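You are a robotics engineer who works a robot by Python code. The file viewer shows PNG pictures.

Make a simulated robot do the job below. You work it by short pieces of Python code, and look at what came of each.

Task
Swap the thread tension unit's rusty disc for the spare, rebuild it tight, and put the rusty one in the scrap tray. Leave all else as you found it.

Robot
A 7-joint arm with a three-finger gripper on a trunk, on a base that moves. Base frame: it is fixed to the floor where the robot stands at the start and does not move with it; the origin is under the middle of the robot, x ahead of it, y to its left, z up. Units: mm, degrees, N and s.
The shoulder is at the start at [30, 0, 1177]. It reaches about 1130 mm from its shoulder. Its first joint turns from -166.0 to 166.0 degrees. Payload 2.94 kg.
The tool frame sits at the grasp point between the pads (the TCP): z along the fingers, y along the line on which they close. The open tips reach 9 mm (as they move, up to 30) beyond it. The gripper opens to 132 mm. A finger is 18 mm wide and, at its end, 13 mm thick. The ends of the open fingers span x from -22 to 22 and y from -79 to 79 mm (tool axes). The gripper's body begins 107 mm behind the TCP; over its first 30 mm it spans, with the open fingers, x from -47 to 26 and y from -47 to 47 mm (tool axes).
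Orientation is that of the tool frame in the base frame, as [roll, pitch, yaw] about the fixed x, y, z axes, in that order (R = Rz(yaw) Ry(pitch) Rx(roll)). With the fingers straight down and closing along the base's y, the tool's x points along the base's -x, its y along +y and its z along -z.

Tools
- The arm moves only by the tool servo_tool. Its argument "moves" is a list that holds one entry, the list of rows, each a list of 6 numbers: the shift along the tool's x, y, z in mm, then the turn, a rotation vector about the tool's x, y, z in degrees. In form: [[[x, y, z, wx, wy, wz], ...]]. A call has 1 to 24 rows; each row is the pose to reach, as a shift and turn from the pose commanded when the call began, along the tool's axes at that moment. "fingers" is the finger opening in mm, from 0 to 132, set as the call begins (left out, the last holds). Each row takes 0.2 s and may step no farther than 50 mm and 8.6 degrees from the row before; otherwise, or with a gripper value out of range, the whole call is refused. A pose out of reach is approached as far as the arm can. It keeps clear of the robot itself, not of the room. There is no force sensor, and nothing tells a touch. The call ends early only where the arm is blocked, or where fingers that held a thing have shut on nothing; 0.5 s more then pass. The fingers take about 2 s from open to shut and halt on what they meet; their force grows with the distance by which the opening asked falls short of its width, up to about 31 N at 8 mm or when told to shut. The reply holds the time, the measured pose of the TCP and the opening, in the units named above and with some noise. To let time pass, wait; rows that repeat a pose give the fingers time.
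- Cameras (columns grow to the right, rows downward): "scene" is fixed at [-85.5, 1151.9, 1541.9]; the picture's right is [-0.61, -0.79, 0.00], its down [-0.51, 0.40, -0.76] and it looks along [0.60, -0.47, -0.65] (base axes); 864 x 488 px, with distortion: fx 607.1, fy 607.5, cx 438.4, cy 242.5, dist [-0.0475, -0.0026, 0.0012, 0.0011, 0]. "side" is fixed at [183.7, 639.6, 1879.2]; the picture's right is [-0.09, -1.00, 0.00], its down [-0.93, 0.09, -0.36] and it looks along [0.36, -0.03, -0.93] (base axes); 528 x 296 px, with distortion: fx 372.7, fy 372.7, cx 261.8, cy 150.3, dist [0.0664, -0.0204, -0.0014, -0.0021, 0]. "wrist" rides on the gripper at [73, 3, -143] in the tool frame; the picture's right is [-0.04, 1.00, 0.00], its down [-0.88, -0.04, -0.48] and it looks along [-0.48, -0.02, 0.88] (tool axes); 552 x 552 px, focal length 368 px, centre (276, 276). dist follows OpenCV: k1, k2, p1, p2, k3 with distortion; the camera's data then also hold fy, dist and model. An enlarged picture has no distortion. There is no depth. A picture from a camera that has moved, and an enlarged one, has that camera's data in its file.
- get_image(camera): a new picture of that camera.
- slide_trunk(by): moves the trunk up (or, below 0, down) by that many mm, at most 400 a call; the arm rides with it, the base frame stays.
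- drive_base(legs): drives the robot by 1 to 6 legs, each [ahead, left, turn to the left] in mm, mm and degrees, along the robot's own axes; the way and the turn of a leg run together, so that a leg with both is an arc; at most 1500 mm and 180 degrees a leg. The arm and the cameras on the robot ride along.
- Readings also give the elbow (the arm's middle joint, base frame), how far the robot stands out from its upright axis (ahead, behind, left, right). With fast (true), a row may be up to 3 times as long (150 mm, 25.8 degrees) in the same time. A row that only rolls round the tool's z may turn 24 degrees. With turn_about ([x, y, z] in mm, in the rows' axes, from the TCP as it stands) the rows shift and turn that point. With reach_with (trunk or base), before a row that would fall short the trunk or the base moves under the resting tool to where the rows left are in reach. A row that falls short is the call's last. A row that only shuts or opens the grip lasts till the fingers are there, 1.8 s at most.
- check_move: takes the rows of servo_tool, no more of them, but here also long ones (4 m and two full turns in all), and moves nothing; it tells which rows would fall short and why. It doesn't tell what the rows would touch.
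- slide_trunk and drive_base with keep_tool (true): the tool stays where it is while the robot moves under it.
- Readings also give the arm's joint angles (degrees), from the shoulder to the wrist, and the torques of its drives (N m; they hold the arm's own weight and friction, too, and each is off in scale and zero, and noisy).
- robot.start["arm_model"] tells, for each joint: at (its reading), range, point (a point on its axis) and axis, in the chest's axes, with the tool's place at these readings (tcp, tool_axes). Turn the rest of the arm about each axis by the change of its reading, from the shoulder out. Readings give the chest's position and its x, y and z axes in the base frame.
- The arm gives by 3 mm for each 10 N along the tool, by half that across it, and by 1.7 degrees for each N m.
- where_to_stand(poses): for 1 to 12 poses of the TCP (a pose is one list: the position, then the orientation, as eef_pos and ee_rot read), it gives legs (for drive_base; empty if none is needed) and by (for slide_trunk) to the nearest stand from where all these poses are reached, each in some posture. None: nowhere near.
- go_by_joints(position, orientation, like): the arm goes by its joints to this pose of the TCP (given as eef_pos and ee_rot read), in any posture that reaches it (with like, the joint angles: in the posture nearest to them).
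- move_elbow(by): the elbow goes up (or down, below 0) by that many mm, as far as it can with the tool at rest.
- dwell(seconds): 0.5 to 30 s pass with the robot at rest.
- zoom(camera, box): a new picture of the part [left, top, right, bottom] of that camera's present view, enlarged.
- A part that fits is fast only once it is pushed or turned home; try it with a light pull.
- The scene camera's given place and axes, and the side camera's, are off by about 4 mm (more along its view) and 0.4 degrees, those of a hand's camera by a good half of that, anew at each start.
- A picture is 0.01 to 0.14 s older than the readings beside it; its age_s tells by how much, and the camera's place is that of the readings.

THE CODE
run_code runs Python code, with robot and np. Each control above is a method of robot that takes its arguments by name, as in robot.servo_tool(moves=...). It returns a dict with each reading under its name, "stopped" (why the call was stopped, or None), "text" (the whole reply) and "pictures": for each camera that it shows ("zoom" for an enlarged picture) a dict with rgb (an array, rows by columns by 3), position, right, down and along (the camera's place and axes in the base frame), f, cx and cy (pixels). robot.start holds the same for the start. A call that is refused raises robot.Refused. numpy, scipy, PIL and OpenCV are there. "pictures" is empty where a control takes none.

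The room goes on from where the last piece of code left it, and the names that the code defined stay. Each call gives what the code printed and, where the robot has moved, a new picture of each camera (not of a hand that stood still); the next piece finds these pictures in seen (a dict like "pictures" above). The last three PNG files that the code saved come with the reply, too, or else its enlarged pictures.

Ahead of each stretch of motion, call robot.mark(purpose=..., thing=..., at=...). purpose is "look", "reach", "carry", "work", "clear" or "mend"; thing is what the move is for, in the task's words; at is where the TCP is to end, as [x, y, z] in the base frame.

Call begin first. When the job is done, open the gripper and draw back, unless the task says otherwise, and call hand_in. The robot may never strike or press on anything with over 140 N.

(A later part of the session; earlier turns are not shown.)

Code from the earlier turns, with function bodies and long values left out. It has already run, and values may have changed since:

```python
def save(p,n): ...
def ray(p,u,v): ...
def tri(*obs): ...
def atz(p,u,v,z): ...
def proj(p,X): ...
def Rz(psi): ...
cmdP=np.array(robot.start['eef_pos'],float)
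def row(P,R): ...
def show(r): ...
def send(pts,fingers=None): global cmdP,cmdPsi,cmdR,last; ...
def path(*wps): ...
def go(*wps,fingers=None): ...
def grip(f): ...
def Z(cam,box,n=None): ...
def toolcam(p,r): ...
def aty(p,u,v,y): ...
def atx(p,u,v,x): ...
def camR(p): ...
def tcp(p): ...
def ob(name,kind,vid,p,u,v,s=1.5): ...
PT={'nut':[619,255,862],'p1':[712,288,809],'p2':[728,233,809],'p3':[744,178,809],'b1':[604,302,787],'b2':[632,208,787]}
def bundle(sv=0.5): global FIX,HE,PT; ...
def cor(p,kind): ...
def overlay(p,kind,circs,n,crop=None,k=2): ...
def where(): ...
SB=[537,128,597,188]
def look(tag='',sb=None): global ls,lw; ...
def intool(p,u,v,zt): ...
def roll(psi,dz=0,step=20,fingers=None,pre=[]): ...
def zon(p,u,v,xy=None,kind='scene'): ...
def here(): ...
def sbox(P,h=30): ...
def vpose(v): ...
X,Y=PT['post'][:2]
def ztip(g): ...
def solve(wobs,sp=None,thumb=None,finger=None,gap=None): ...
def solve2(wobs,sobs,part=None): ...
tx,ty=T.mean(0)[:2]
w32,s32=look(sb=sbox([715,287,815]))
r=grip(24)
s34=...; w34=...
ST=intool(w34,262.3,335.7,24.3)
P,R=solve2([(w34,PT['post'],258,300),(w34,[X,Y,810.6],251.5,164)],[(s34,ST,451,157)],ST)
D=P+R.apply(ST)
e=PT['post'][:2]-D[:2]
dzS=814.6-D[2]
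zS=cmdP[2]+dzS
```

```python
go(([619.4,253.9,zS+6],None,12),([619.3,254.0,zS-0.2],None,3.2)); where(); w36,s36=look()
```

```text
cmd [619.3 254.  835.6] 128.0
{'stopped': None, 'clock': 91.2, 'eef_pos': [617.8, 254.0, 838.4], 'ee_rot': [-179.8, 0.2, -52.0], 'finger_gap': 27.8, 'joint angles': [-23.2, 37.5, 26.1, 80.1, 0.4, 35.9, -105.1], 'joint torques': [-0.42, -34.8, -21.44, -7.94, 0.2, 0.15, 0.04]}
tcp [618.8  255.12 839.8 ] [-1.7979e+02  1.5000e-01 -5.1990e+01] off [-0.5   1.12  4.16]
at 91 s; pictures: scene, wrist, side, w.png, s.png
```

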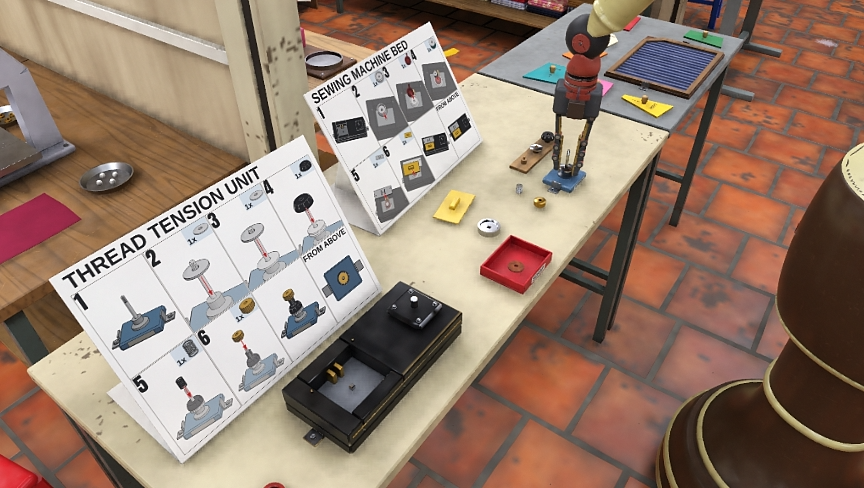

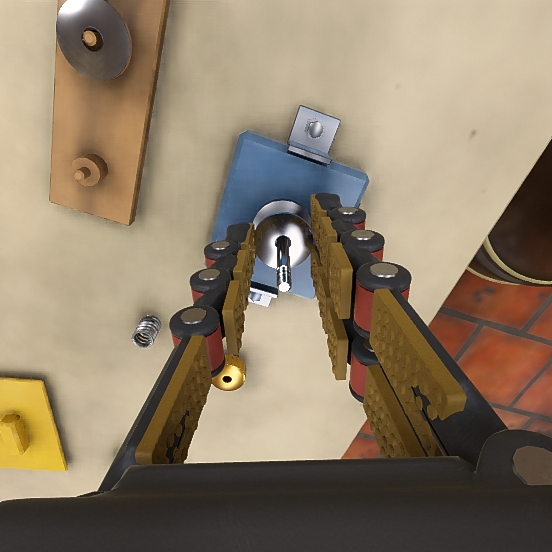

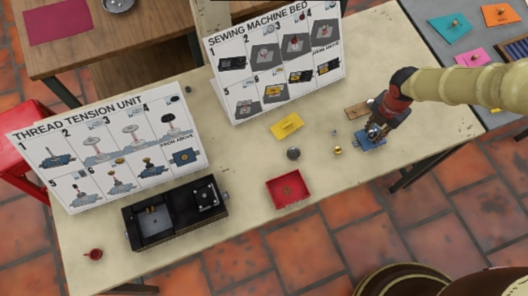

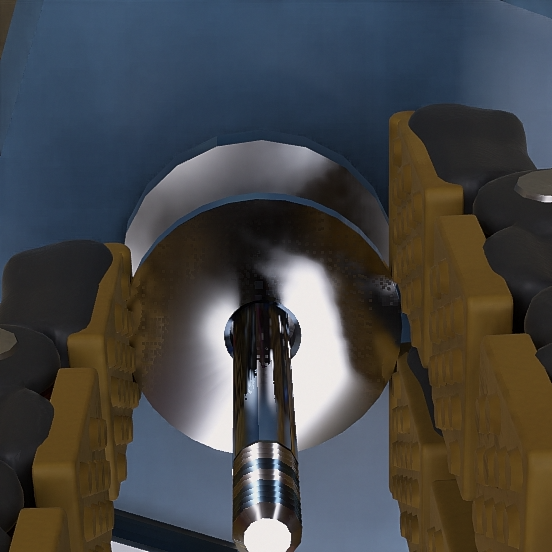

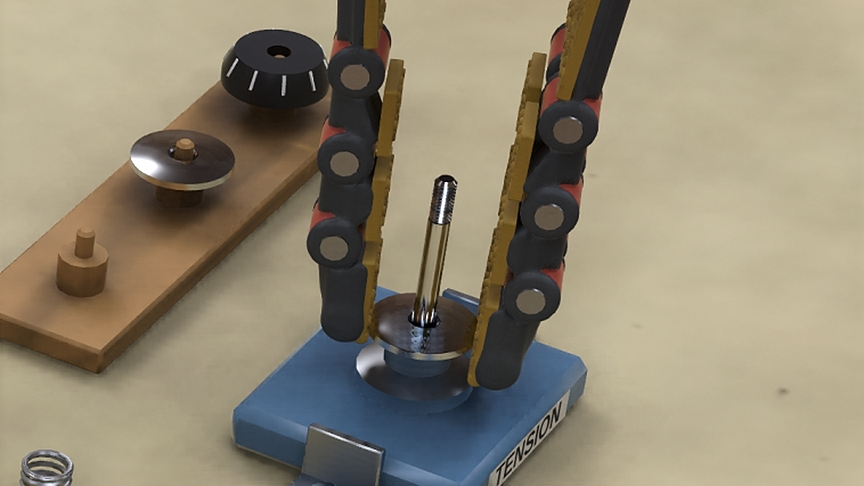

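```python
robot.mark(purpose='clear',thing='spare disc',at=[619,255,897])
grip(39)
robot.mark(purpose='reach',thing='good upper disc',at=[732.2,231.5,828])
go((cmdP+[0,0,60],None,20),([640,250,900],128,30),([716,234,878],128,40),([732.5,230.7,852],128,32),([732.5,230.7,824.8],128,9.5)); where()
w37,s37=look(sb=sbox([732,231,820])); p=Z('scene',SB,'a.png')
```

```text
cmd [619.3 254.  835.6] 128.0
{'stopped': None, 'clock': 92.2, 'eef_pos': [618.3, 254.3, 838.4], 'ee_rot': [-179.9, 0.2, -52.0], 'finger_gap': 38.2, 'joint angles': [-23.2, 37.5, 26.0, 80.0, 0.3, 36.1, -105.1], 'joint torques': [0.57, -34.8, -20.95, -7.62, 0.08, 0.14, -0.02]}
cmd [732.5 230.7 824.8] 128.0
{'stopped': None, 'clock': 95.0, 'eef_pos': [730.9, 229.2, 829.5], 'ee_rot': [-179.9, 0.2, -52.0], 'finger_gap': 38.2, 'joint angles': [-18.0, 51.6, 19.0, 62.2, 0.3, 46.7, -110.2], 'joint torques': [0.21, -39.24, -22.92, -8.93, 0.01, -0.07, 0.03]}
tcp [732.97 231.26 829.03] [-1.7979e+02  1.7000e-01 -5.1980e+01] off [0.47 0.56 4.23]
at 95 s; pictures: scene, wrist, side, w.png, s.png, a.png
```

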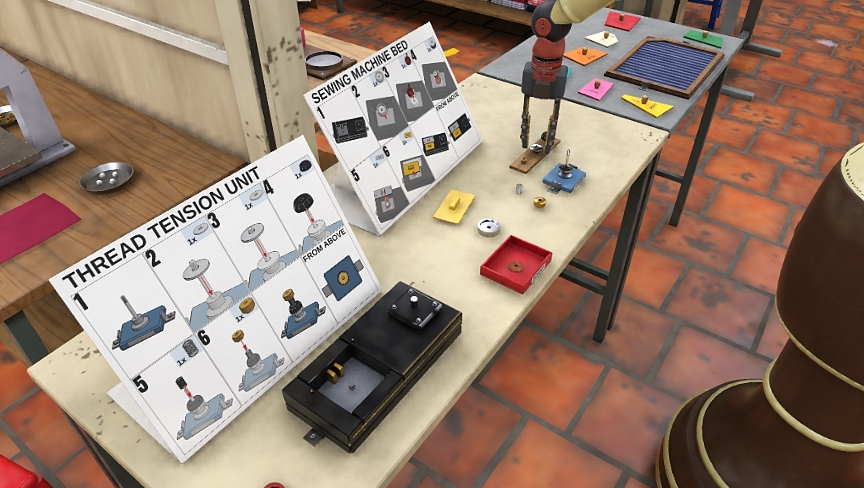

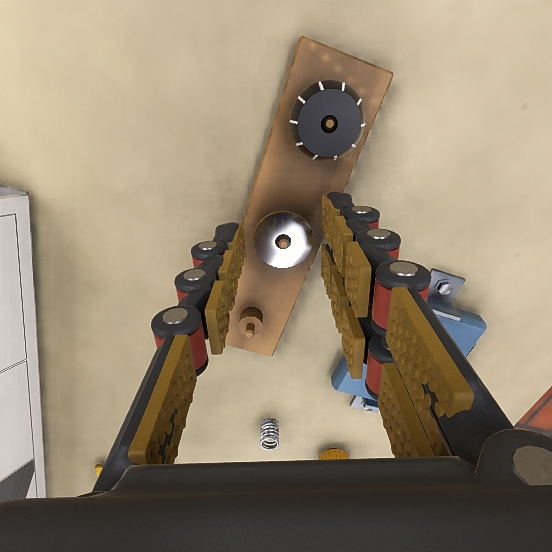

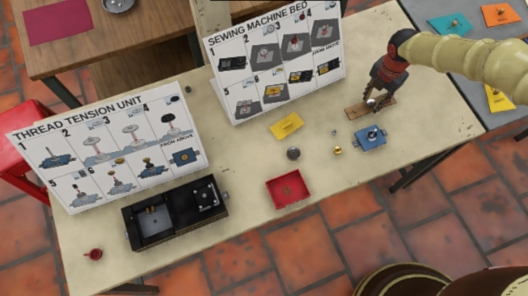

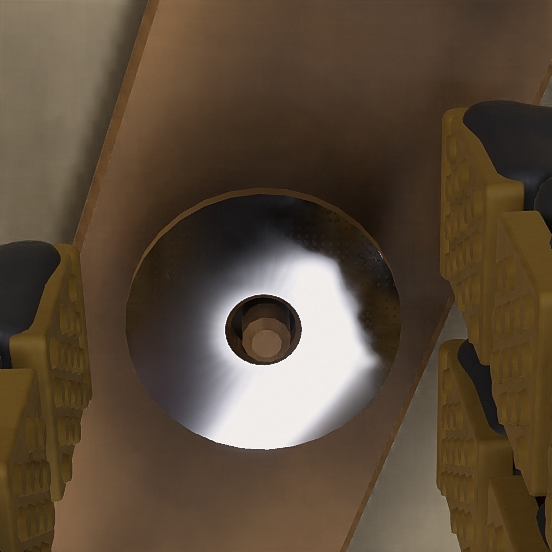

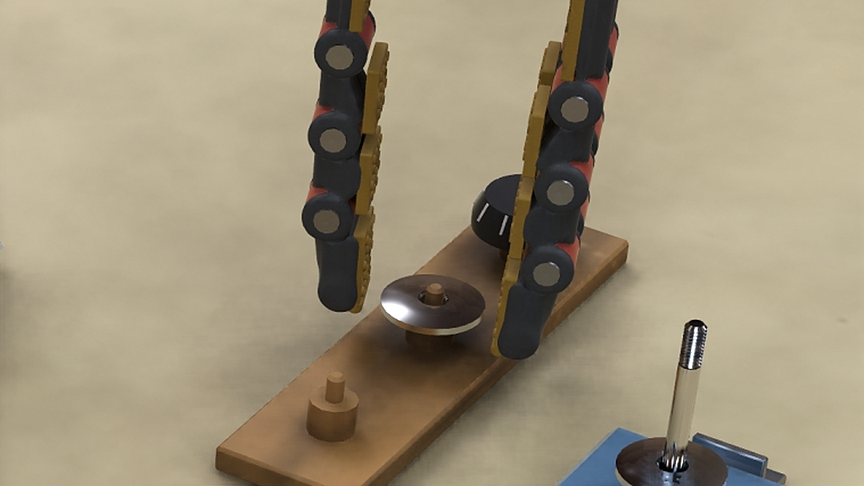

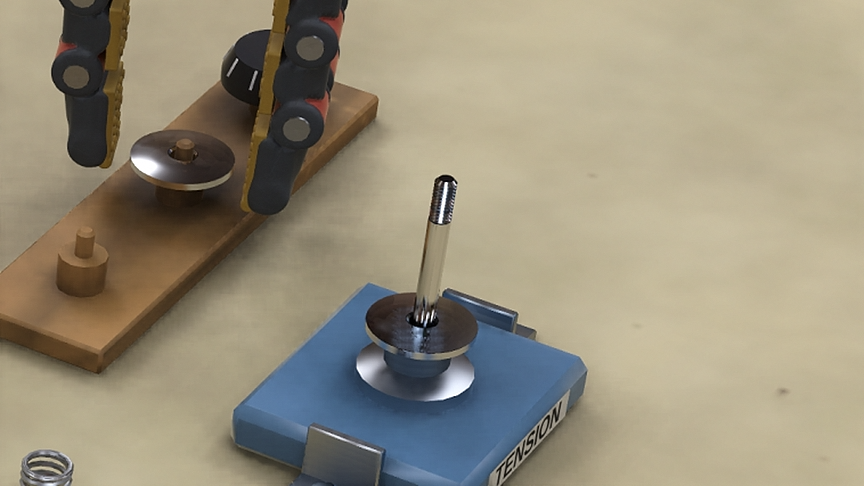

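```python
P37,R=solve([(w37,PT['p2'],266,344)],s37,(356,312),(495,355))
q=cmdP+[0,0,-1]; r=send([(q,128),(q,128)],24); w38,s38=look('1',sb=sbox([732,231,820]))
if 26<r['finger_gap']<29:
    robot.mark(purpose='carry',thing='good upper disc',at=[619,255,844])
    go((cmdP+[0,0,14],None,7),([725,232,866],128,28),([685,240,897],128,35),([629,252,902],128,30),([619.7,253.8,896],128,12),([619.7,253.8,888],128,9)); where()
    w39,s39=look()
```

```text
TCP [732.75 231.1  828.74] tip z 799.67 off [0.25 0.4  3.94] res [-0.2 -0.1 -0.2  0.  -0.   1.2  0.4 -1.  -0.4]
cmd [732.5 230.7 823.8] 128
{'stopped': None, 'clock': 96.3, 'eef_pos': [732.4, 230.9, 826.4], 'ee_rot': [179.8, 0.1, -52.0], 'finger_gap': 27.4, 'joint angles': [-18.1, 51.9, 18.9, 62.0, 0.2, 46.9, -110.1], 'joint torques': [0.03, -38.78, -23.33, -9.44, 0.01, 0.11, 0.0]}
cmd [619.7 253.8 888. ] 128.0
{'stopped': None, 'clock': 98.8, 'eef_pos': [618.9, 252.7, 889.7], 'ee_rot': [179.8, 0.1, -52.0], 'finger_gap': 27.4, 'joint angles': [-23.1, 32.9, 25.3, 81.1, 0.2, 40.5, -105.1], 'joint torques': [0.61, -33.7, -21.47, -7.81, -0.04, 0.06, 0.01]}
tcp [620.28 254.15 891.51] [ 1.7999e+02  1.6000e-01 -5.1920e+01] off [0.58 0.35 3.51]
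at 99 s; pictures: scene, wrist, side, s1.png, w.png, s.png
```

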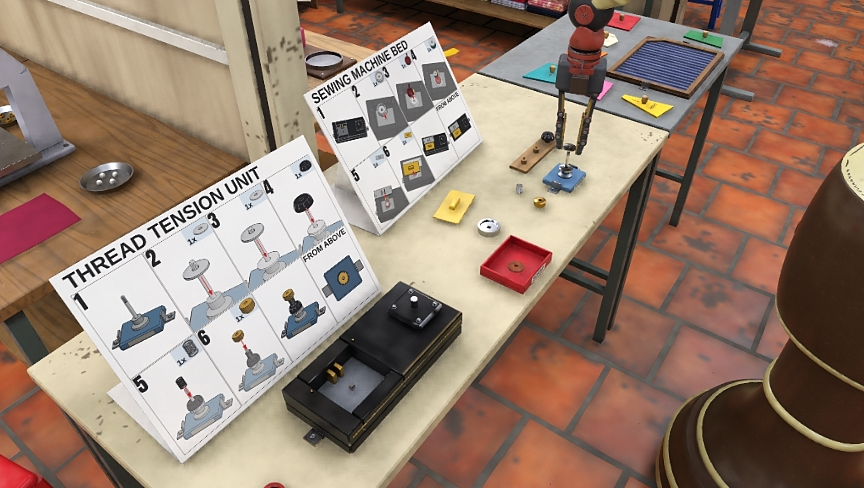

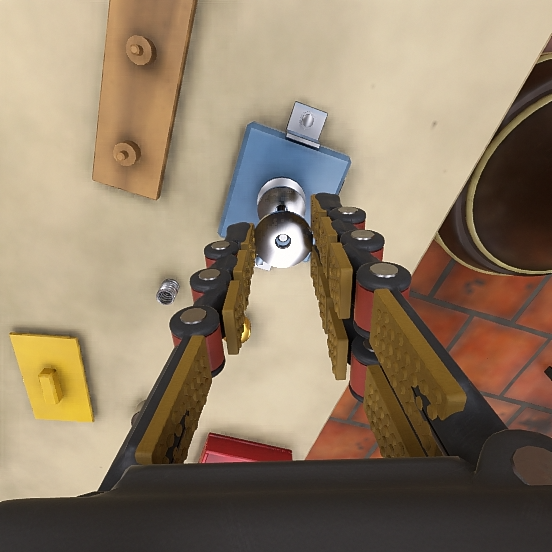

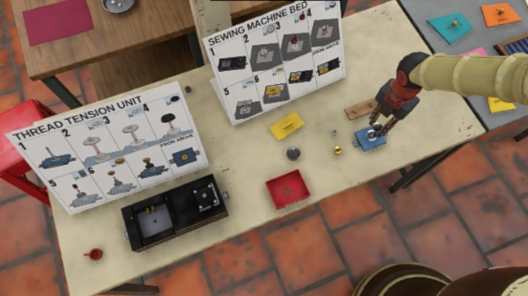

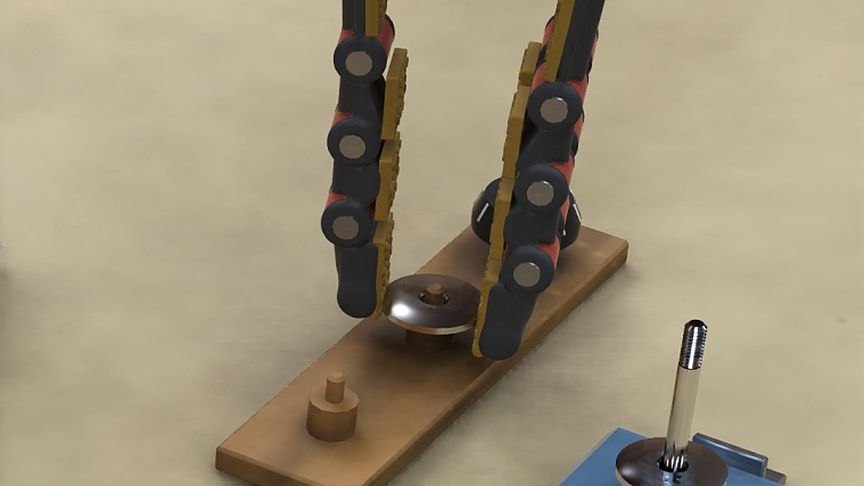

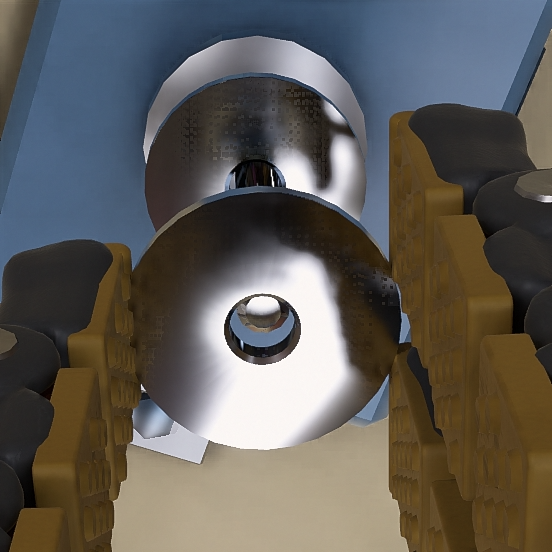

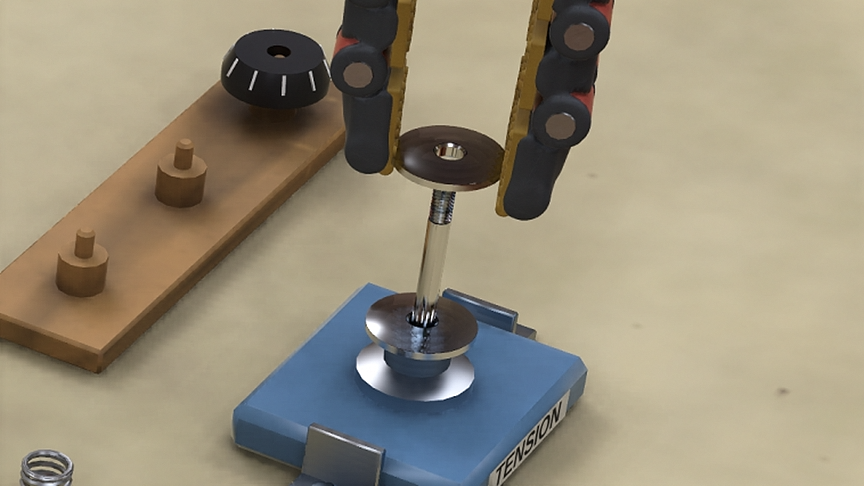

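```python
GT=intool(w39,262.3,329,25.3);print(GT)
P,R=solve2([(w39,PT['post'],262,306)],[(s39,GT,450,151)],GT)
D=P+R.apply(GT); e=PT['post'][:2]-D[:2]; zG=cmdP[2]+818.6-D[2]; print(e,zG)
if np.linalg.norm(e)<2:
    r=go((cmdP+np.r_[e*.7,-2],None,3),(cmdP+np.r_[e*.7,-12],None,3.5)); Pq=where(); look('1')
    if r['joint torques'][1]<-32 and Pq[2]-cmdP[2]<5:
        go(([619.2,254.1,zG+6],None,12),([619.2,254.1,zG],None,3.2)); where(); w40,s40=look()
```

```text
[ 1.00e-02 -6.00e-02  2.53e+01]
TCP [619.51 254.54 891.71] off [-0.19  0.74  3.71] res [-0.5  0.3  0.1  0.6  0.   0.9  0.1]
part [619.51 254.62 866.41]
[-0.60398437  0.46352805] 840.1930598247867
cmd [619.3 254.1 876. ] 128.0
{'stopped': None, 'clock': 99.8, 'eef_pos': [618.7, 255.5, 878.1], 'ee_rot': [179.8, 0.1, -52.0], 'finger_gap': 27.4, 'joint angles': [-23.3, 33.8, 25.7, 80.7, 0.2, 39.5, -104.9], 'joint torques': [0.22, -34.49, -21.48, -7.97, -0.08, 0.08, 0.07]}
tcp [618.74 254.63 878.15] [-1.7998e+02  1.2000e-01 -5.1940e+01] off [-0.54  0.51  2.15]
cmd [619.2 254.1 840.2] 128.0
{'stopped': None, 'clock': 101.2, 'eef_pos': [619.2, 253.5, 842.7], 'ee_rot': [179.8, 0.1, -51.9], 'finger_gap': 27.4, 'joint angles': [-23.2, 36.7, 26.8, 79.4, 0.2, 36.8, -105.0], 'joint torques': [0.97, -35.02, -20.95, -7.45, -0.03, 0.04, -0.04]}
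tcp [618.51 255.35 842.83] [179.93   0.26 -51.92] off [-0.69  1.25  2.63]
at 101 s; pictures: scene, wrist, side, s1.png, w.png, s.png
```

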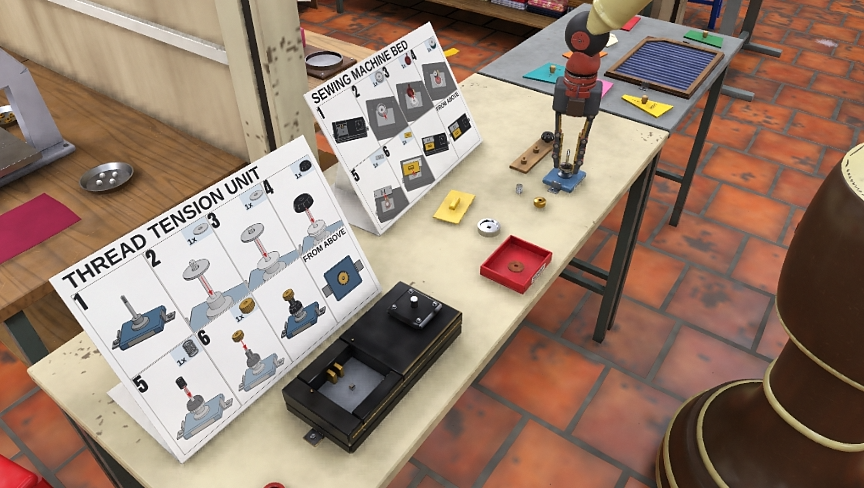

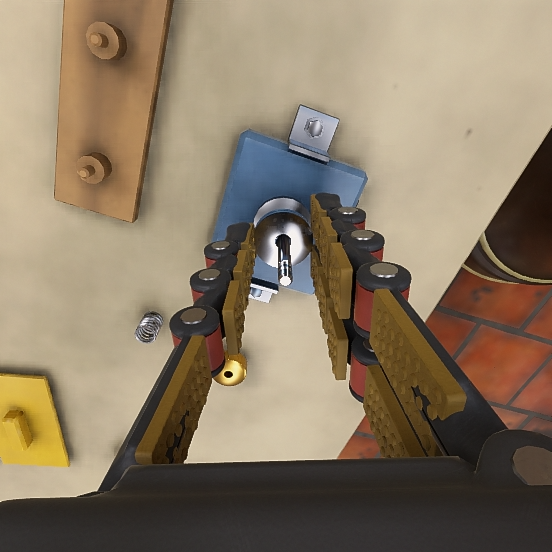

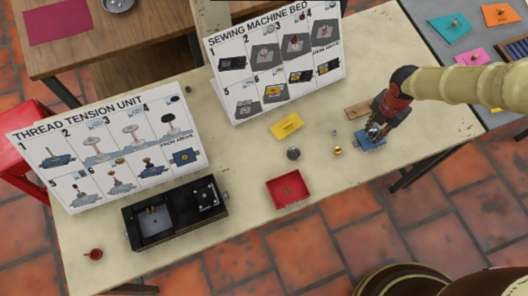

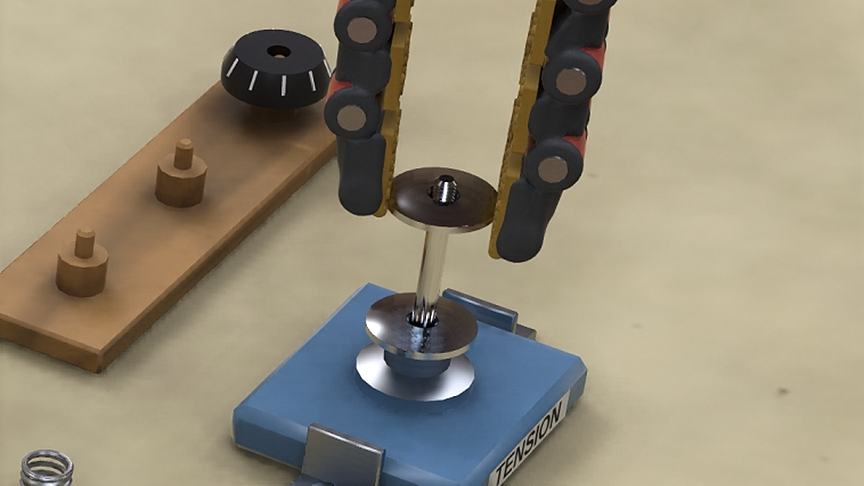

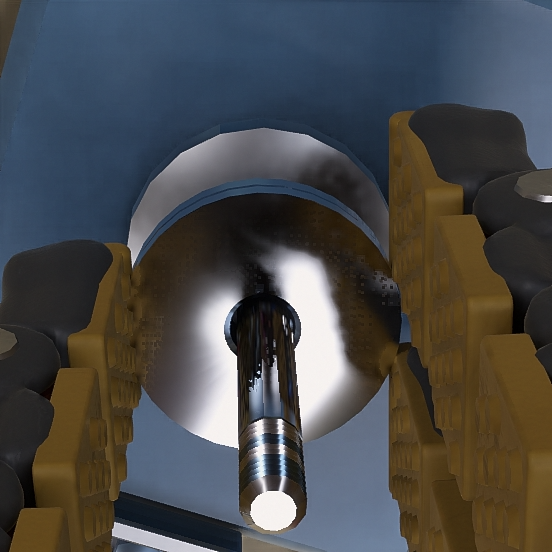

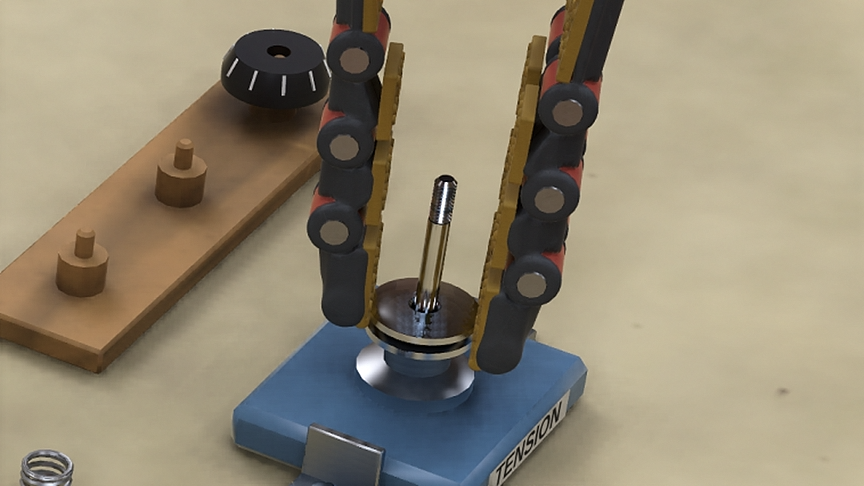

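```python
robot.mark(purpose='clear',thing='good upper disc',at=[619,255,897])
grip(41)
robot.mark(purpose='reach',thing='dial',at=[749.4,175.7,827])
go((cmdP+[0,0,56],None,19),([640,242,900],128,30),([732,186,880],128,40),([749.9,174.7,855],128,33),([749.9,174.7,823.6],128,10.5)); where()
w41,s41=look(sb=sbox([749,176,830])); p=Z('scene',SB,'a.png')
```

```text
cmd [619.2 254.1 840.2] 128.0
{'stopped': None, 'clock': 102.1, 'eef_pos': [619.3, 253.1, 842.9], 'ee_rot': [-179.8, 0.1, -51.9], 'finger_gap': 41.1, 'joint angles': [-23.2, 36.6, 26.8, 79.5, 0.4, 36.6, -105.2], 'joint torques': [0.44, -33.44, -21.26, -7.48, 0.05, 0.21, -0.02]}
cmd [749.9 174.7 823.6] 128.0
{'stopped': None, 'clock': 104.9, 'eef_pos': [747.8, 174.3, 827.1], 'ee_rot': [-179.8, 0.1, -51.9], 'finger_gap': 41.1, 'joint angles': [-13.5, 51.6, 19.7, 61.4, 0.3, 46.9, -114.7], 'joint torques': [0.14, -39.7, -22.82, -9.0, 0.0, 0.07, 0.1]}
tcp [749.11 176.96 827.09] [-179.82    0.22  -52.05] off [-0.79  2.26  3.49]
at 105 s; pictures: scene, wrist, side, w.png, s.png, a.png
```

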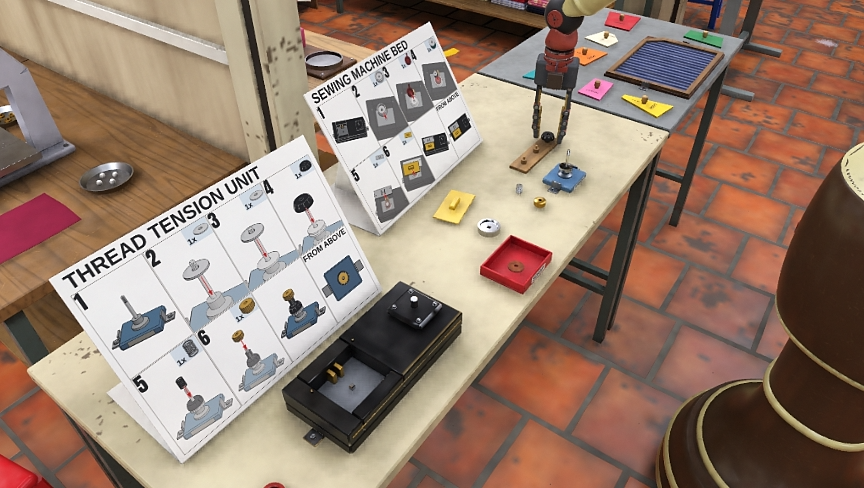

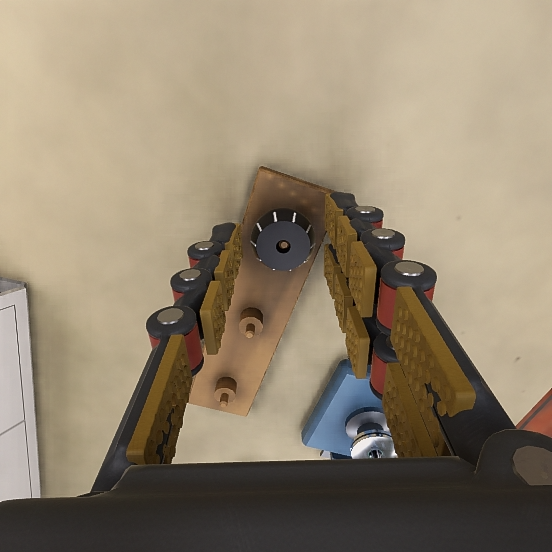

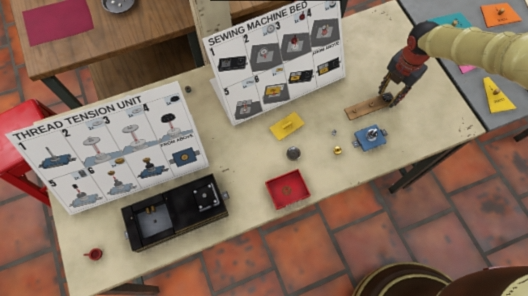

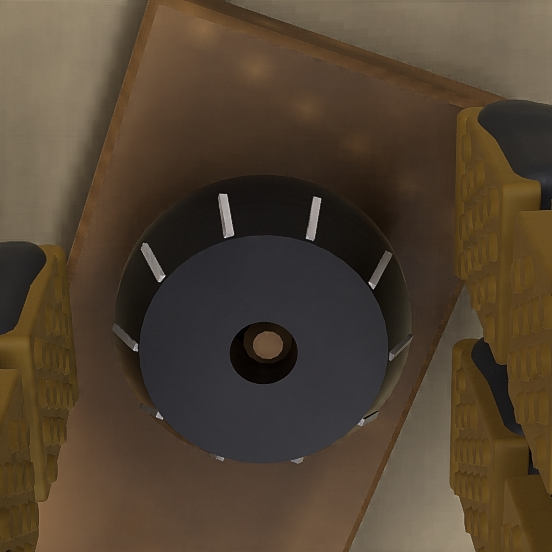

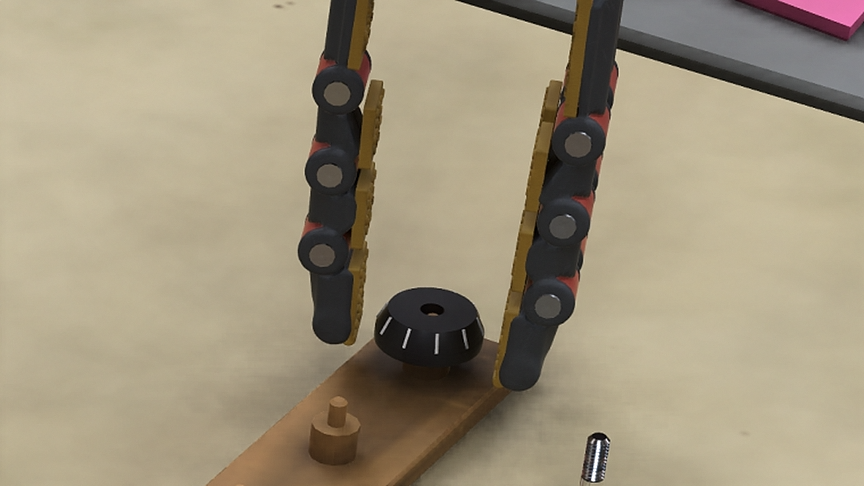

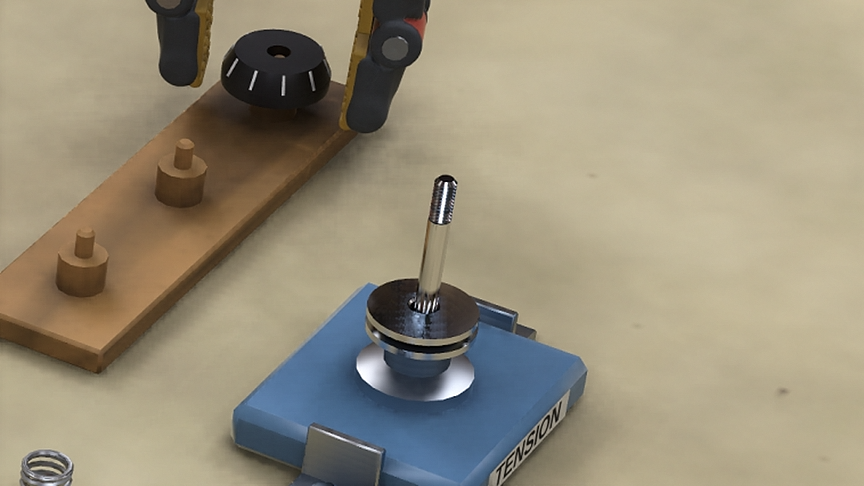

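```python
r=grip(24)
if 28.5<r['finger_gap']<31:
    robot.mark(purpose='carry',thing='dial',at=[619,255,847.6])
    go((cmdP+[0,0,14],None,7),([742,180,866],128,28),([698,206,897],128,35),([628,249,903],128,30),([619.4,254.1,897],128,12),([619.4,254.1,887.5],128,9.5)); where()
    w42,s42=look(); w42b=Z('wrist',[246,70,366,190],'a.png');w42c=Z('wrist',[50,20,210,180],'b.png');save(w42,'w.png');save(s42,'s.png')
```

```text
cmd [749.9 174.7 823.6] 128.0
{'stopped': None, 'clock': 106.5, 'eef_pos': [747.8, 174.4, 826.7], 'ee_rot': [-179.9, 0.0, -51.8], 'finger_gap': 29.5, 'joint angles': [-13.6, 52.6, 17.4, 62.9, 0.2, 46.7, -114.6], 'joint torques': [0.41, -39.24, -23.26, -8.94, 0.04, 0.16, -0.06]}
cmd [619.4 254.1 887.5] 128.0
{'stopped': None, 'clock': 109.2, 'eef_pos': [617.6, 253.3, 890.1], 'ee_rot': [-179.9, 0.1, -51.9], 'finger_gap': 29.5, 'joint angles': [-23.2, 33.4, 23.9, 82.3, 0.3, 40.2, -105.1], 'joint torques': [0.86, -33.82, -21.21, -7.88, 0.09, 0.04, 0.05]}
tcp [618.48 254.99 890.55] [179.96   0.2  -51.93] off [-0.92  0.89  3.05]
at 109 s; pictures: scene, wrist, side, b.png, w.png, s.png
```

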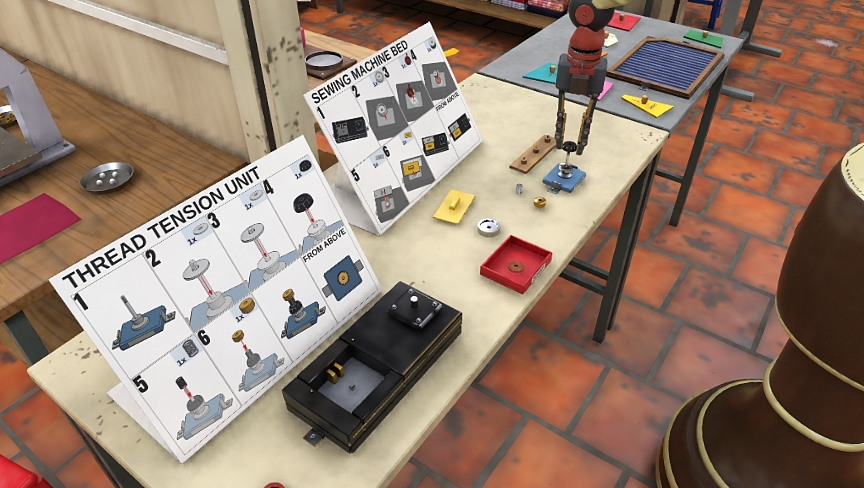

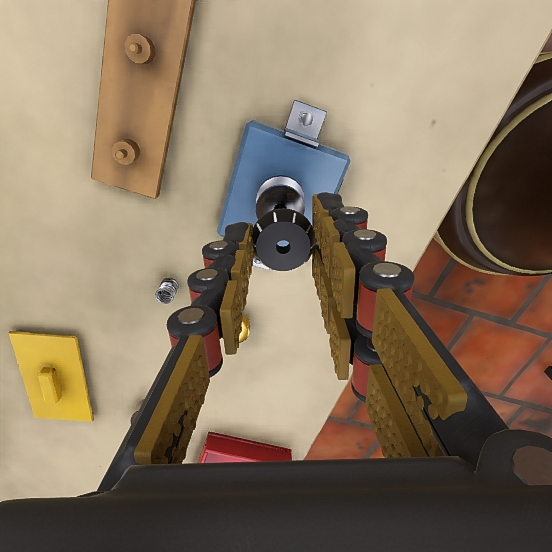

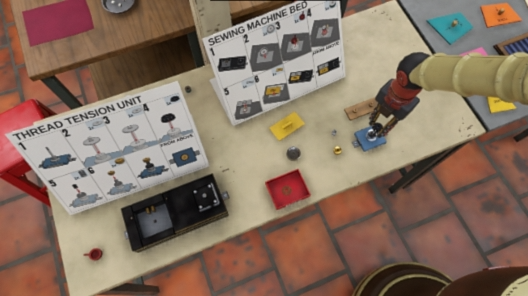

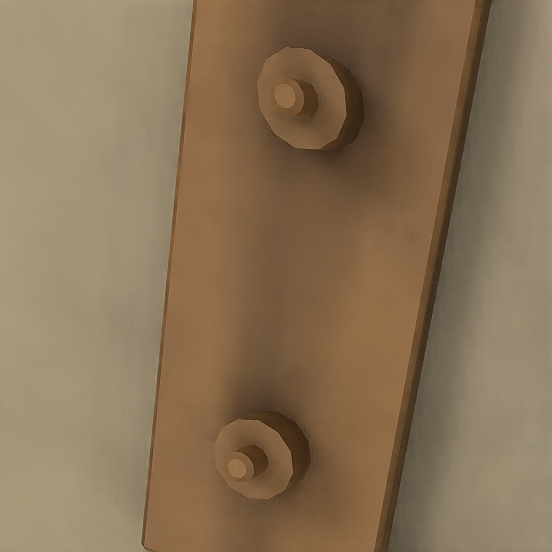

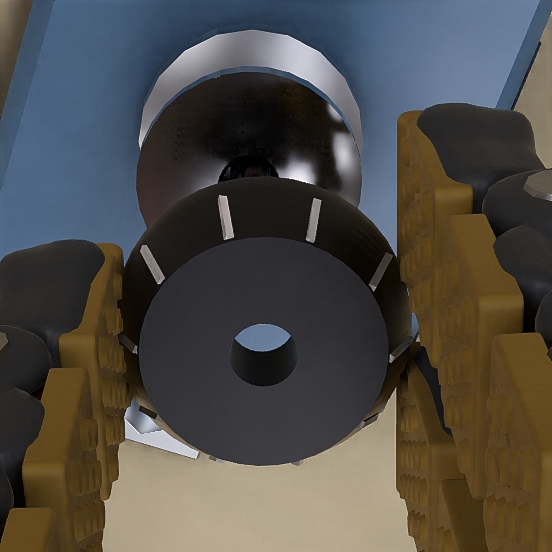

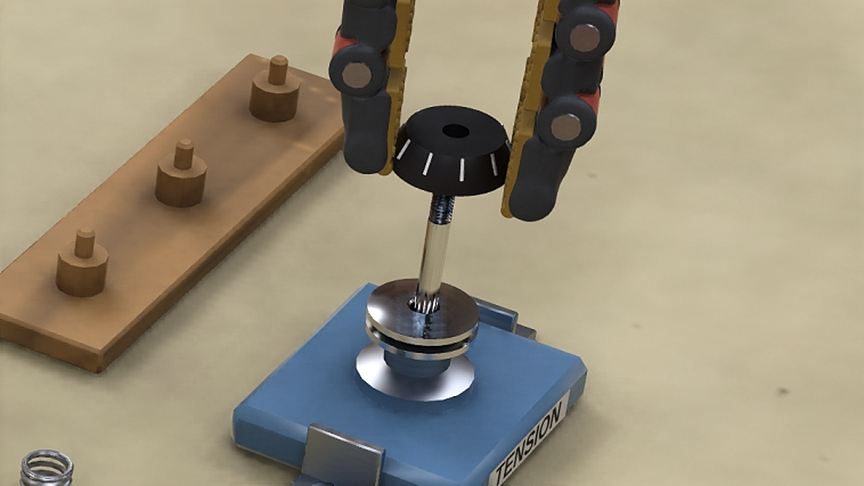

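```python
DT=intool(w42,263.8,354.8,18.2);print(DT)
solve2([(w42c,PT['p2'],285,96),(w42c,PT['p1'],237,468)],[(s42,DT,456,130.5)],DT)
P,R=solve2([(w42,PT['post'],258.5,303),(w42,[X,Y,810.6],252,167)],[(s42,DT,456,130.5)],DT)
D=P+R.apply(DT); e=PT['post'][:2]-D[:2]; zD=cmdP[2]+829.2-D[2]; print(e,zD)
if np.linalg.norm(e)<2:
    r=go((cmdP+np.r_[e*.8,-1.5],None,3),(cmdP+np.r_[e*.8,-9],None,2.6)); Pq=where(); look('1')
    if r['joint torques'][1]<-32 and Pq[2]-cmdP[2]<5:
        go(([619.4,254.1,zD+6],None,10),([619.3,254.1,zD-0.2],None,3.2)); where(); w43,s43=look()
```

```text
[ 0.15 -0.02 18.2 ]
TCP [618.74 254.56 891.  ] off [-0.66  0.46  3.5 ] res [ 0.2 -0.3  0.3  0.  -0.2  0.7  0.1  0.7  0.5]
part [618.8 254.5 872.8]
TCP [618.71 254.76 891.17] off [-0.69  0.66  3.67] res [ 0.2 -0.2  0.4 -0.1 -0.4  0.5  0.5  0.3  0.2]
part [618.77 254.69 872.97]
[0.13464489 0.39075448] 843.731549716322
cmd [619.5 254.4 878.5] 128.0
{'stopped': None, 'clock': 110.3, 'eef_pos': [618.7, 254.0, 881.9], 'ee_rot': [-179.9, 0.0, -51.8], 'finger_gap': 29.5, 'joint angles': [-23.2, 34.3, 24.2, 81.8, 0.2, 39.4, -105.0], 'joint torques': [0.47, -34.55, -21.46, -7.49, 0.06, 0.02, -0.06]}
tcp [618.83 255.74 882.  ] [-1.7995e+02  1.5000e-01 -5.1920e+01] off [-0.68  1.33  3.5 ]
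cmd [619.3 254.1 843.5] 128.0
{'stopped': None, 'clock': 111.5, 'eef_pos': [617.7, 253.7, 846.1], 'ee_rot': [179.8, 0.2, -51.9], 'finger_gap': 29.5, 'joint angles': [-23.2, 37.1, 25.3, 80.6, 0.3, 36.8, -105.1], 'joint torques': [0.7, -34.15, -21.14, -7.6, -0.06, 0.22, 0.16]}
tcp [618.72 254.41 846.99] [-1.7995e+02  1.4000e-01 -5.1900e+01] off [-0.58  0.31  3.46]
at 111 s; pictures: scene, wrist, side, s1.png, w.png, s.png
```

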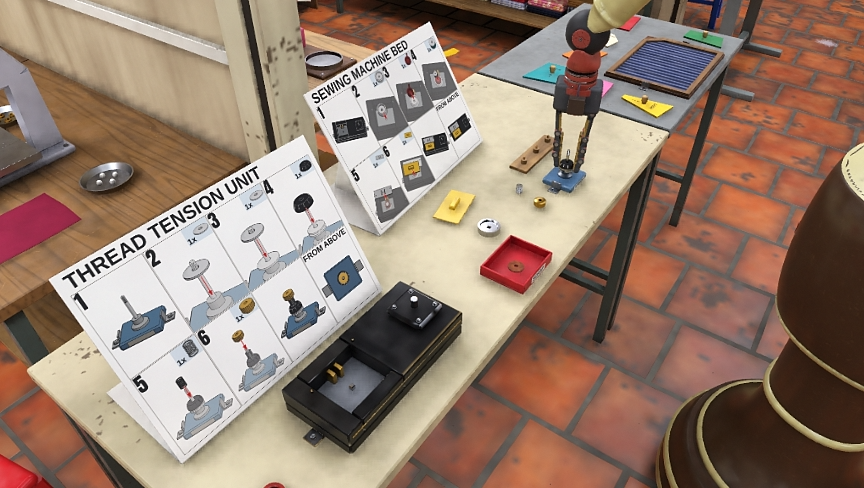

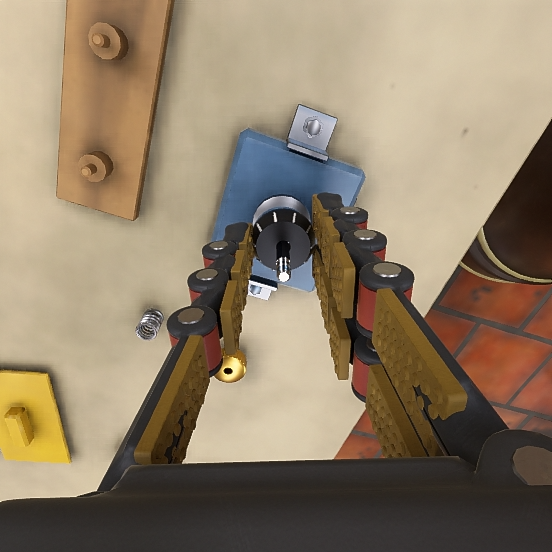

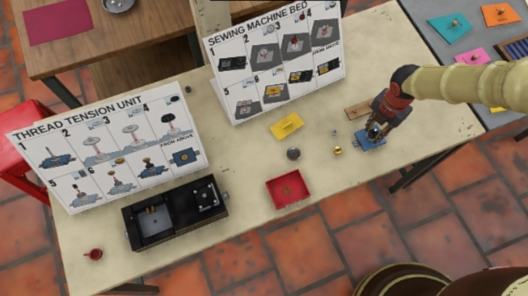

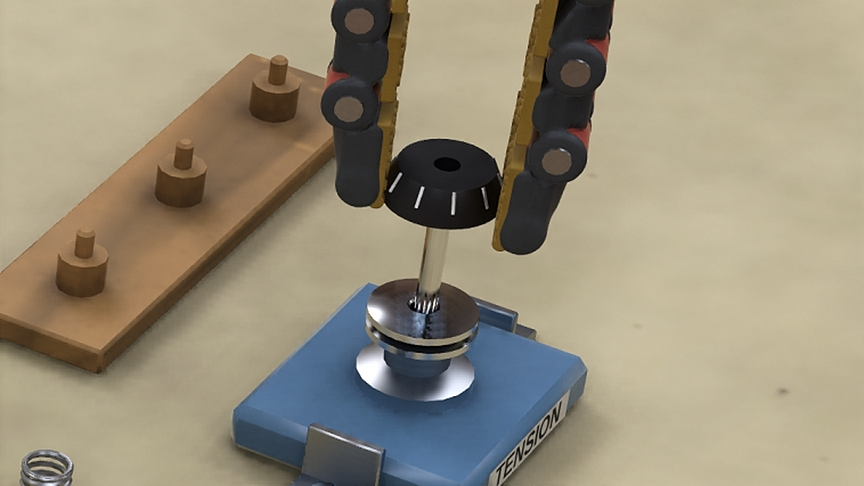

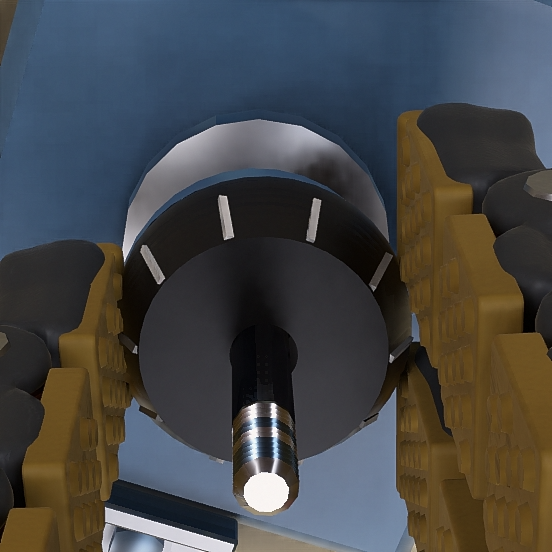

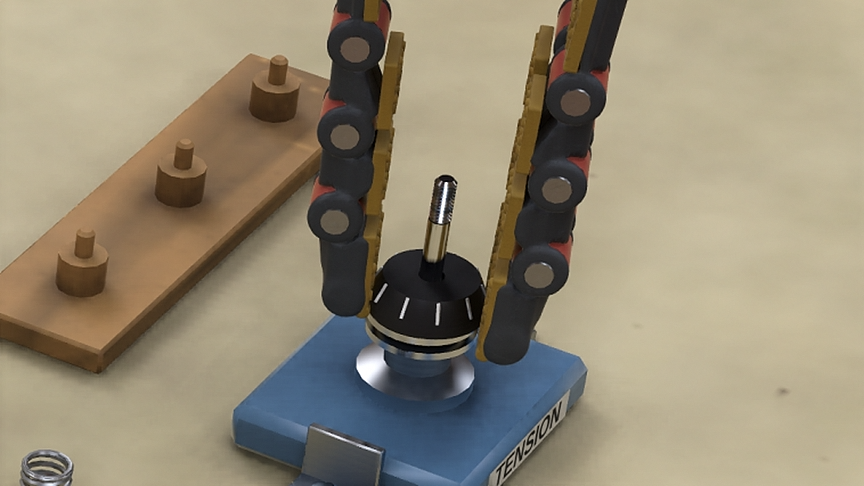

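```python
robot.mark(purpose='clear',thing='dial',at=[619,255,897])
send(here()+path((cmdP+[0,0,52],None,18)),41)
robot.mark(purpose='reach',thing='spring',at=[647.5,365.5,814])
go(([624,274,897],128,25),([644,348,868],128,42),([648,364.8,840],128,33),([648,364.8,811],128,10),fingers=26); where()
w44,s44=look(sb=sbox([648,365,800]))
```

```text
cmd [619.3 254.1 895.5] 128.0
{'stopped': None, 'clock': 113.2, 'eef_pos': [618.2, 253.4, 898.4], 'ee_rot': [179.8, 0.1, -52.0], 'finger_gap': 41.3, 'joint angles': [-23.2, 32.9, 23.8, 82.2, 0.2, 40.9, -105.0], 'joint torques': [0.42, -33.81, -21.6, -8.14, 0.07, 0.16, 0.05]}
cmd [648.  364.8 811. ] 128.0
{'stopped': None, 'clock': 115.0, 'eef_pos': [646.4, 364.3, 812.8], 'ee_rot': [-180.0, 0.3, -52.0], 'finger_gap': 25.8, 'joint angles': [-30.5, 49.7, 20.8, 66.1, 0.4, 42.9, -97.8], 'joint torques': [0.75, -38.53, -22.18, -8.42, -0.04, 0.01, 0.04]}
tcp [648.88 366.11 814.25] [-179.94    0.27  -51.96] off [0.88 1.31 3.25]
at 115 s; pictures: scene, wrist, side, w.png, s.png
```

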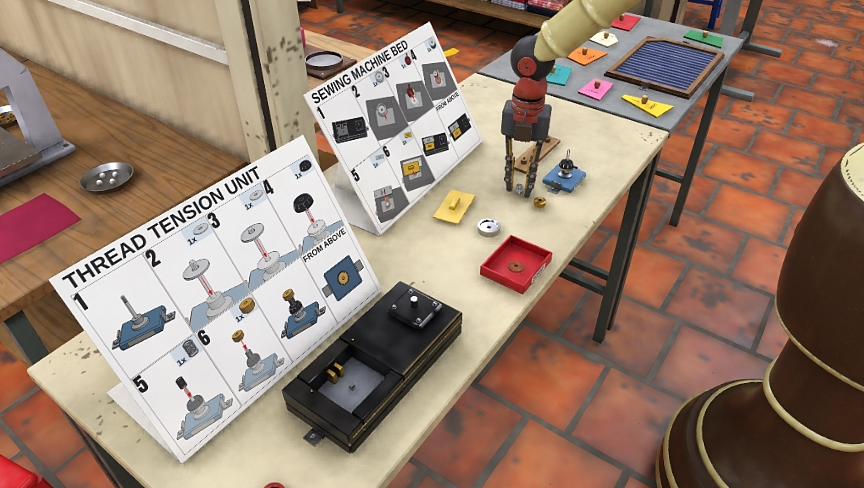

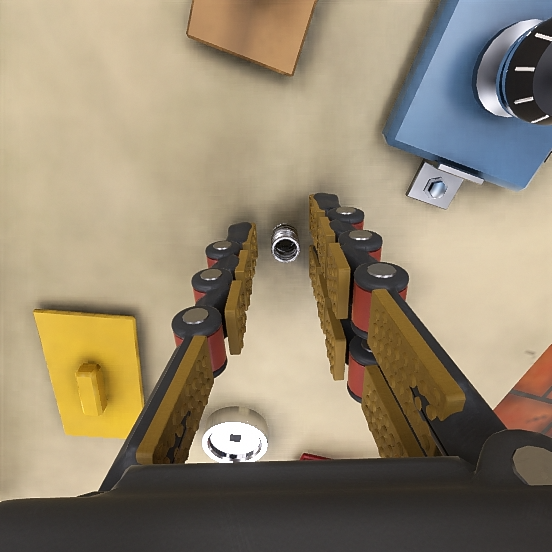

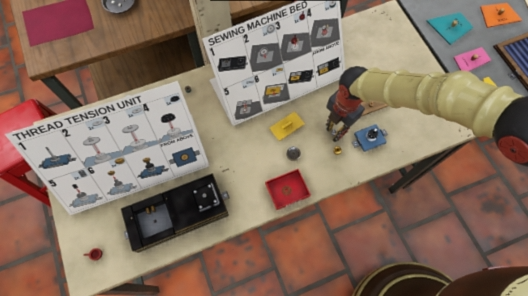

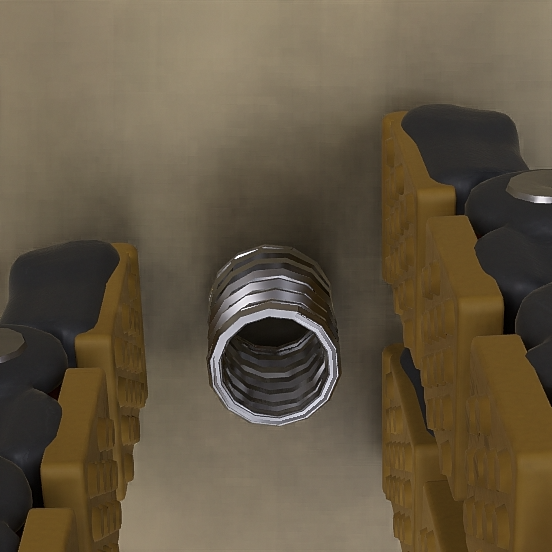

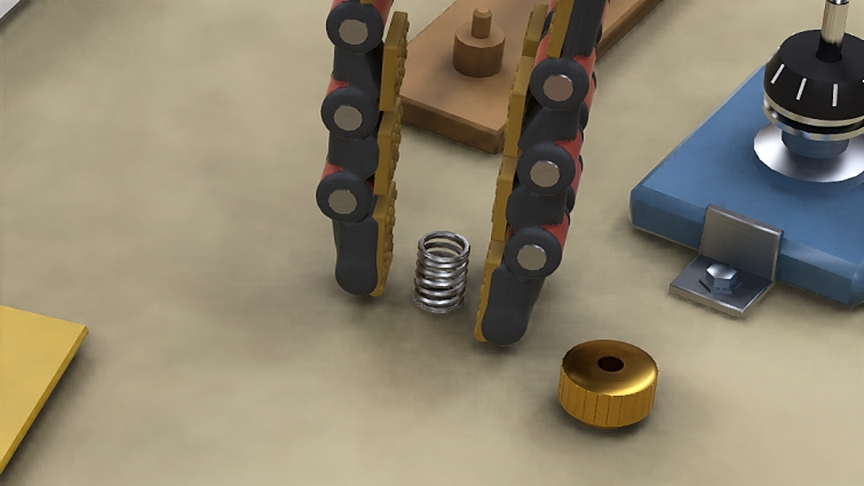

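```python
r=grip(8); look('1',sb=sbox([648,365,800]))
if 10<r['finger_gap']<14:
    robot.mark(purpose='carry',thing='spring',at=[619.6,255.6,863])
    go((cmdP+[0,0,15],None,15),([643,345,872],128,35),([633,305,903],128,35),([622,262,908],128,25),([620.1,254.8,903],128,12),([620.1,254.8,894],128,9.5)); where()
    w45,s45=look()
```

```text
cmd [648.  364.8 811. ] 128.0
{'stopped': None, 'clock': 115.7, 'eef_pos': [646.5, 364.6, 812.9], 'ee_rot': [179.9, 0.3, -52.0], 'finger_gap': 11.7, 'joint angles': [-30.4, 49.7, 20.7, 66.1, 0.3, 43.0, -97.8], 'joint torques': [0.76, -37.73, -22.42, -8.78, 0.09, 0.13, 0.04]}
cmd [620.1 254.8 894. ] 128.0
{'stopped': None, 'clock': 118.0, 'eef_pos': [618.9, 254.6, 894.9], 'ee_rot': [179.9, 0.2, -52.0], 'finger_gap': 11.7, 'joint angles': [-23.3, 33.9, 22.4, 82.8, 0.3, 40.6, -105.0], 'joint torques': [0.26, -34.54, -20.6, -8.65, -0.11, 0.0, 0.06]}
tcp [618.55 255.56 896.44] [-179.99    0.27  -52.02] off [-1.55  0.76  2.44]
at 118 s; pictures: scene, wrist, side, s1.png, w.png, s.png
```

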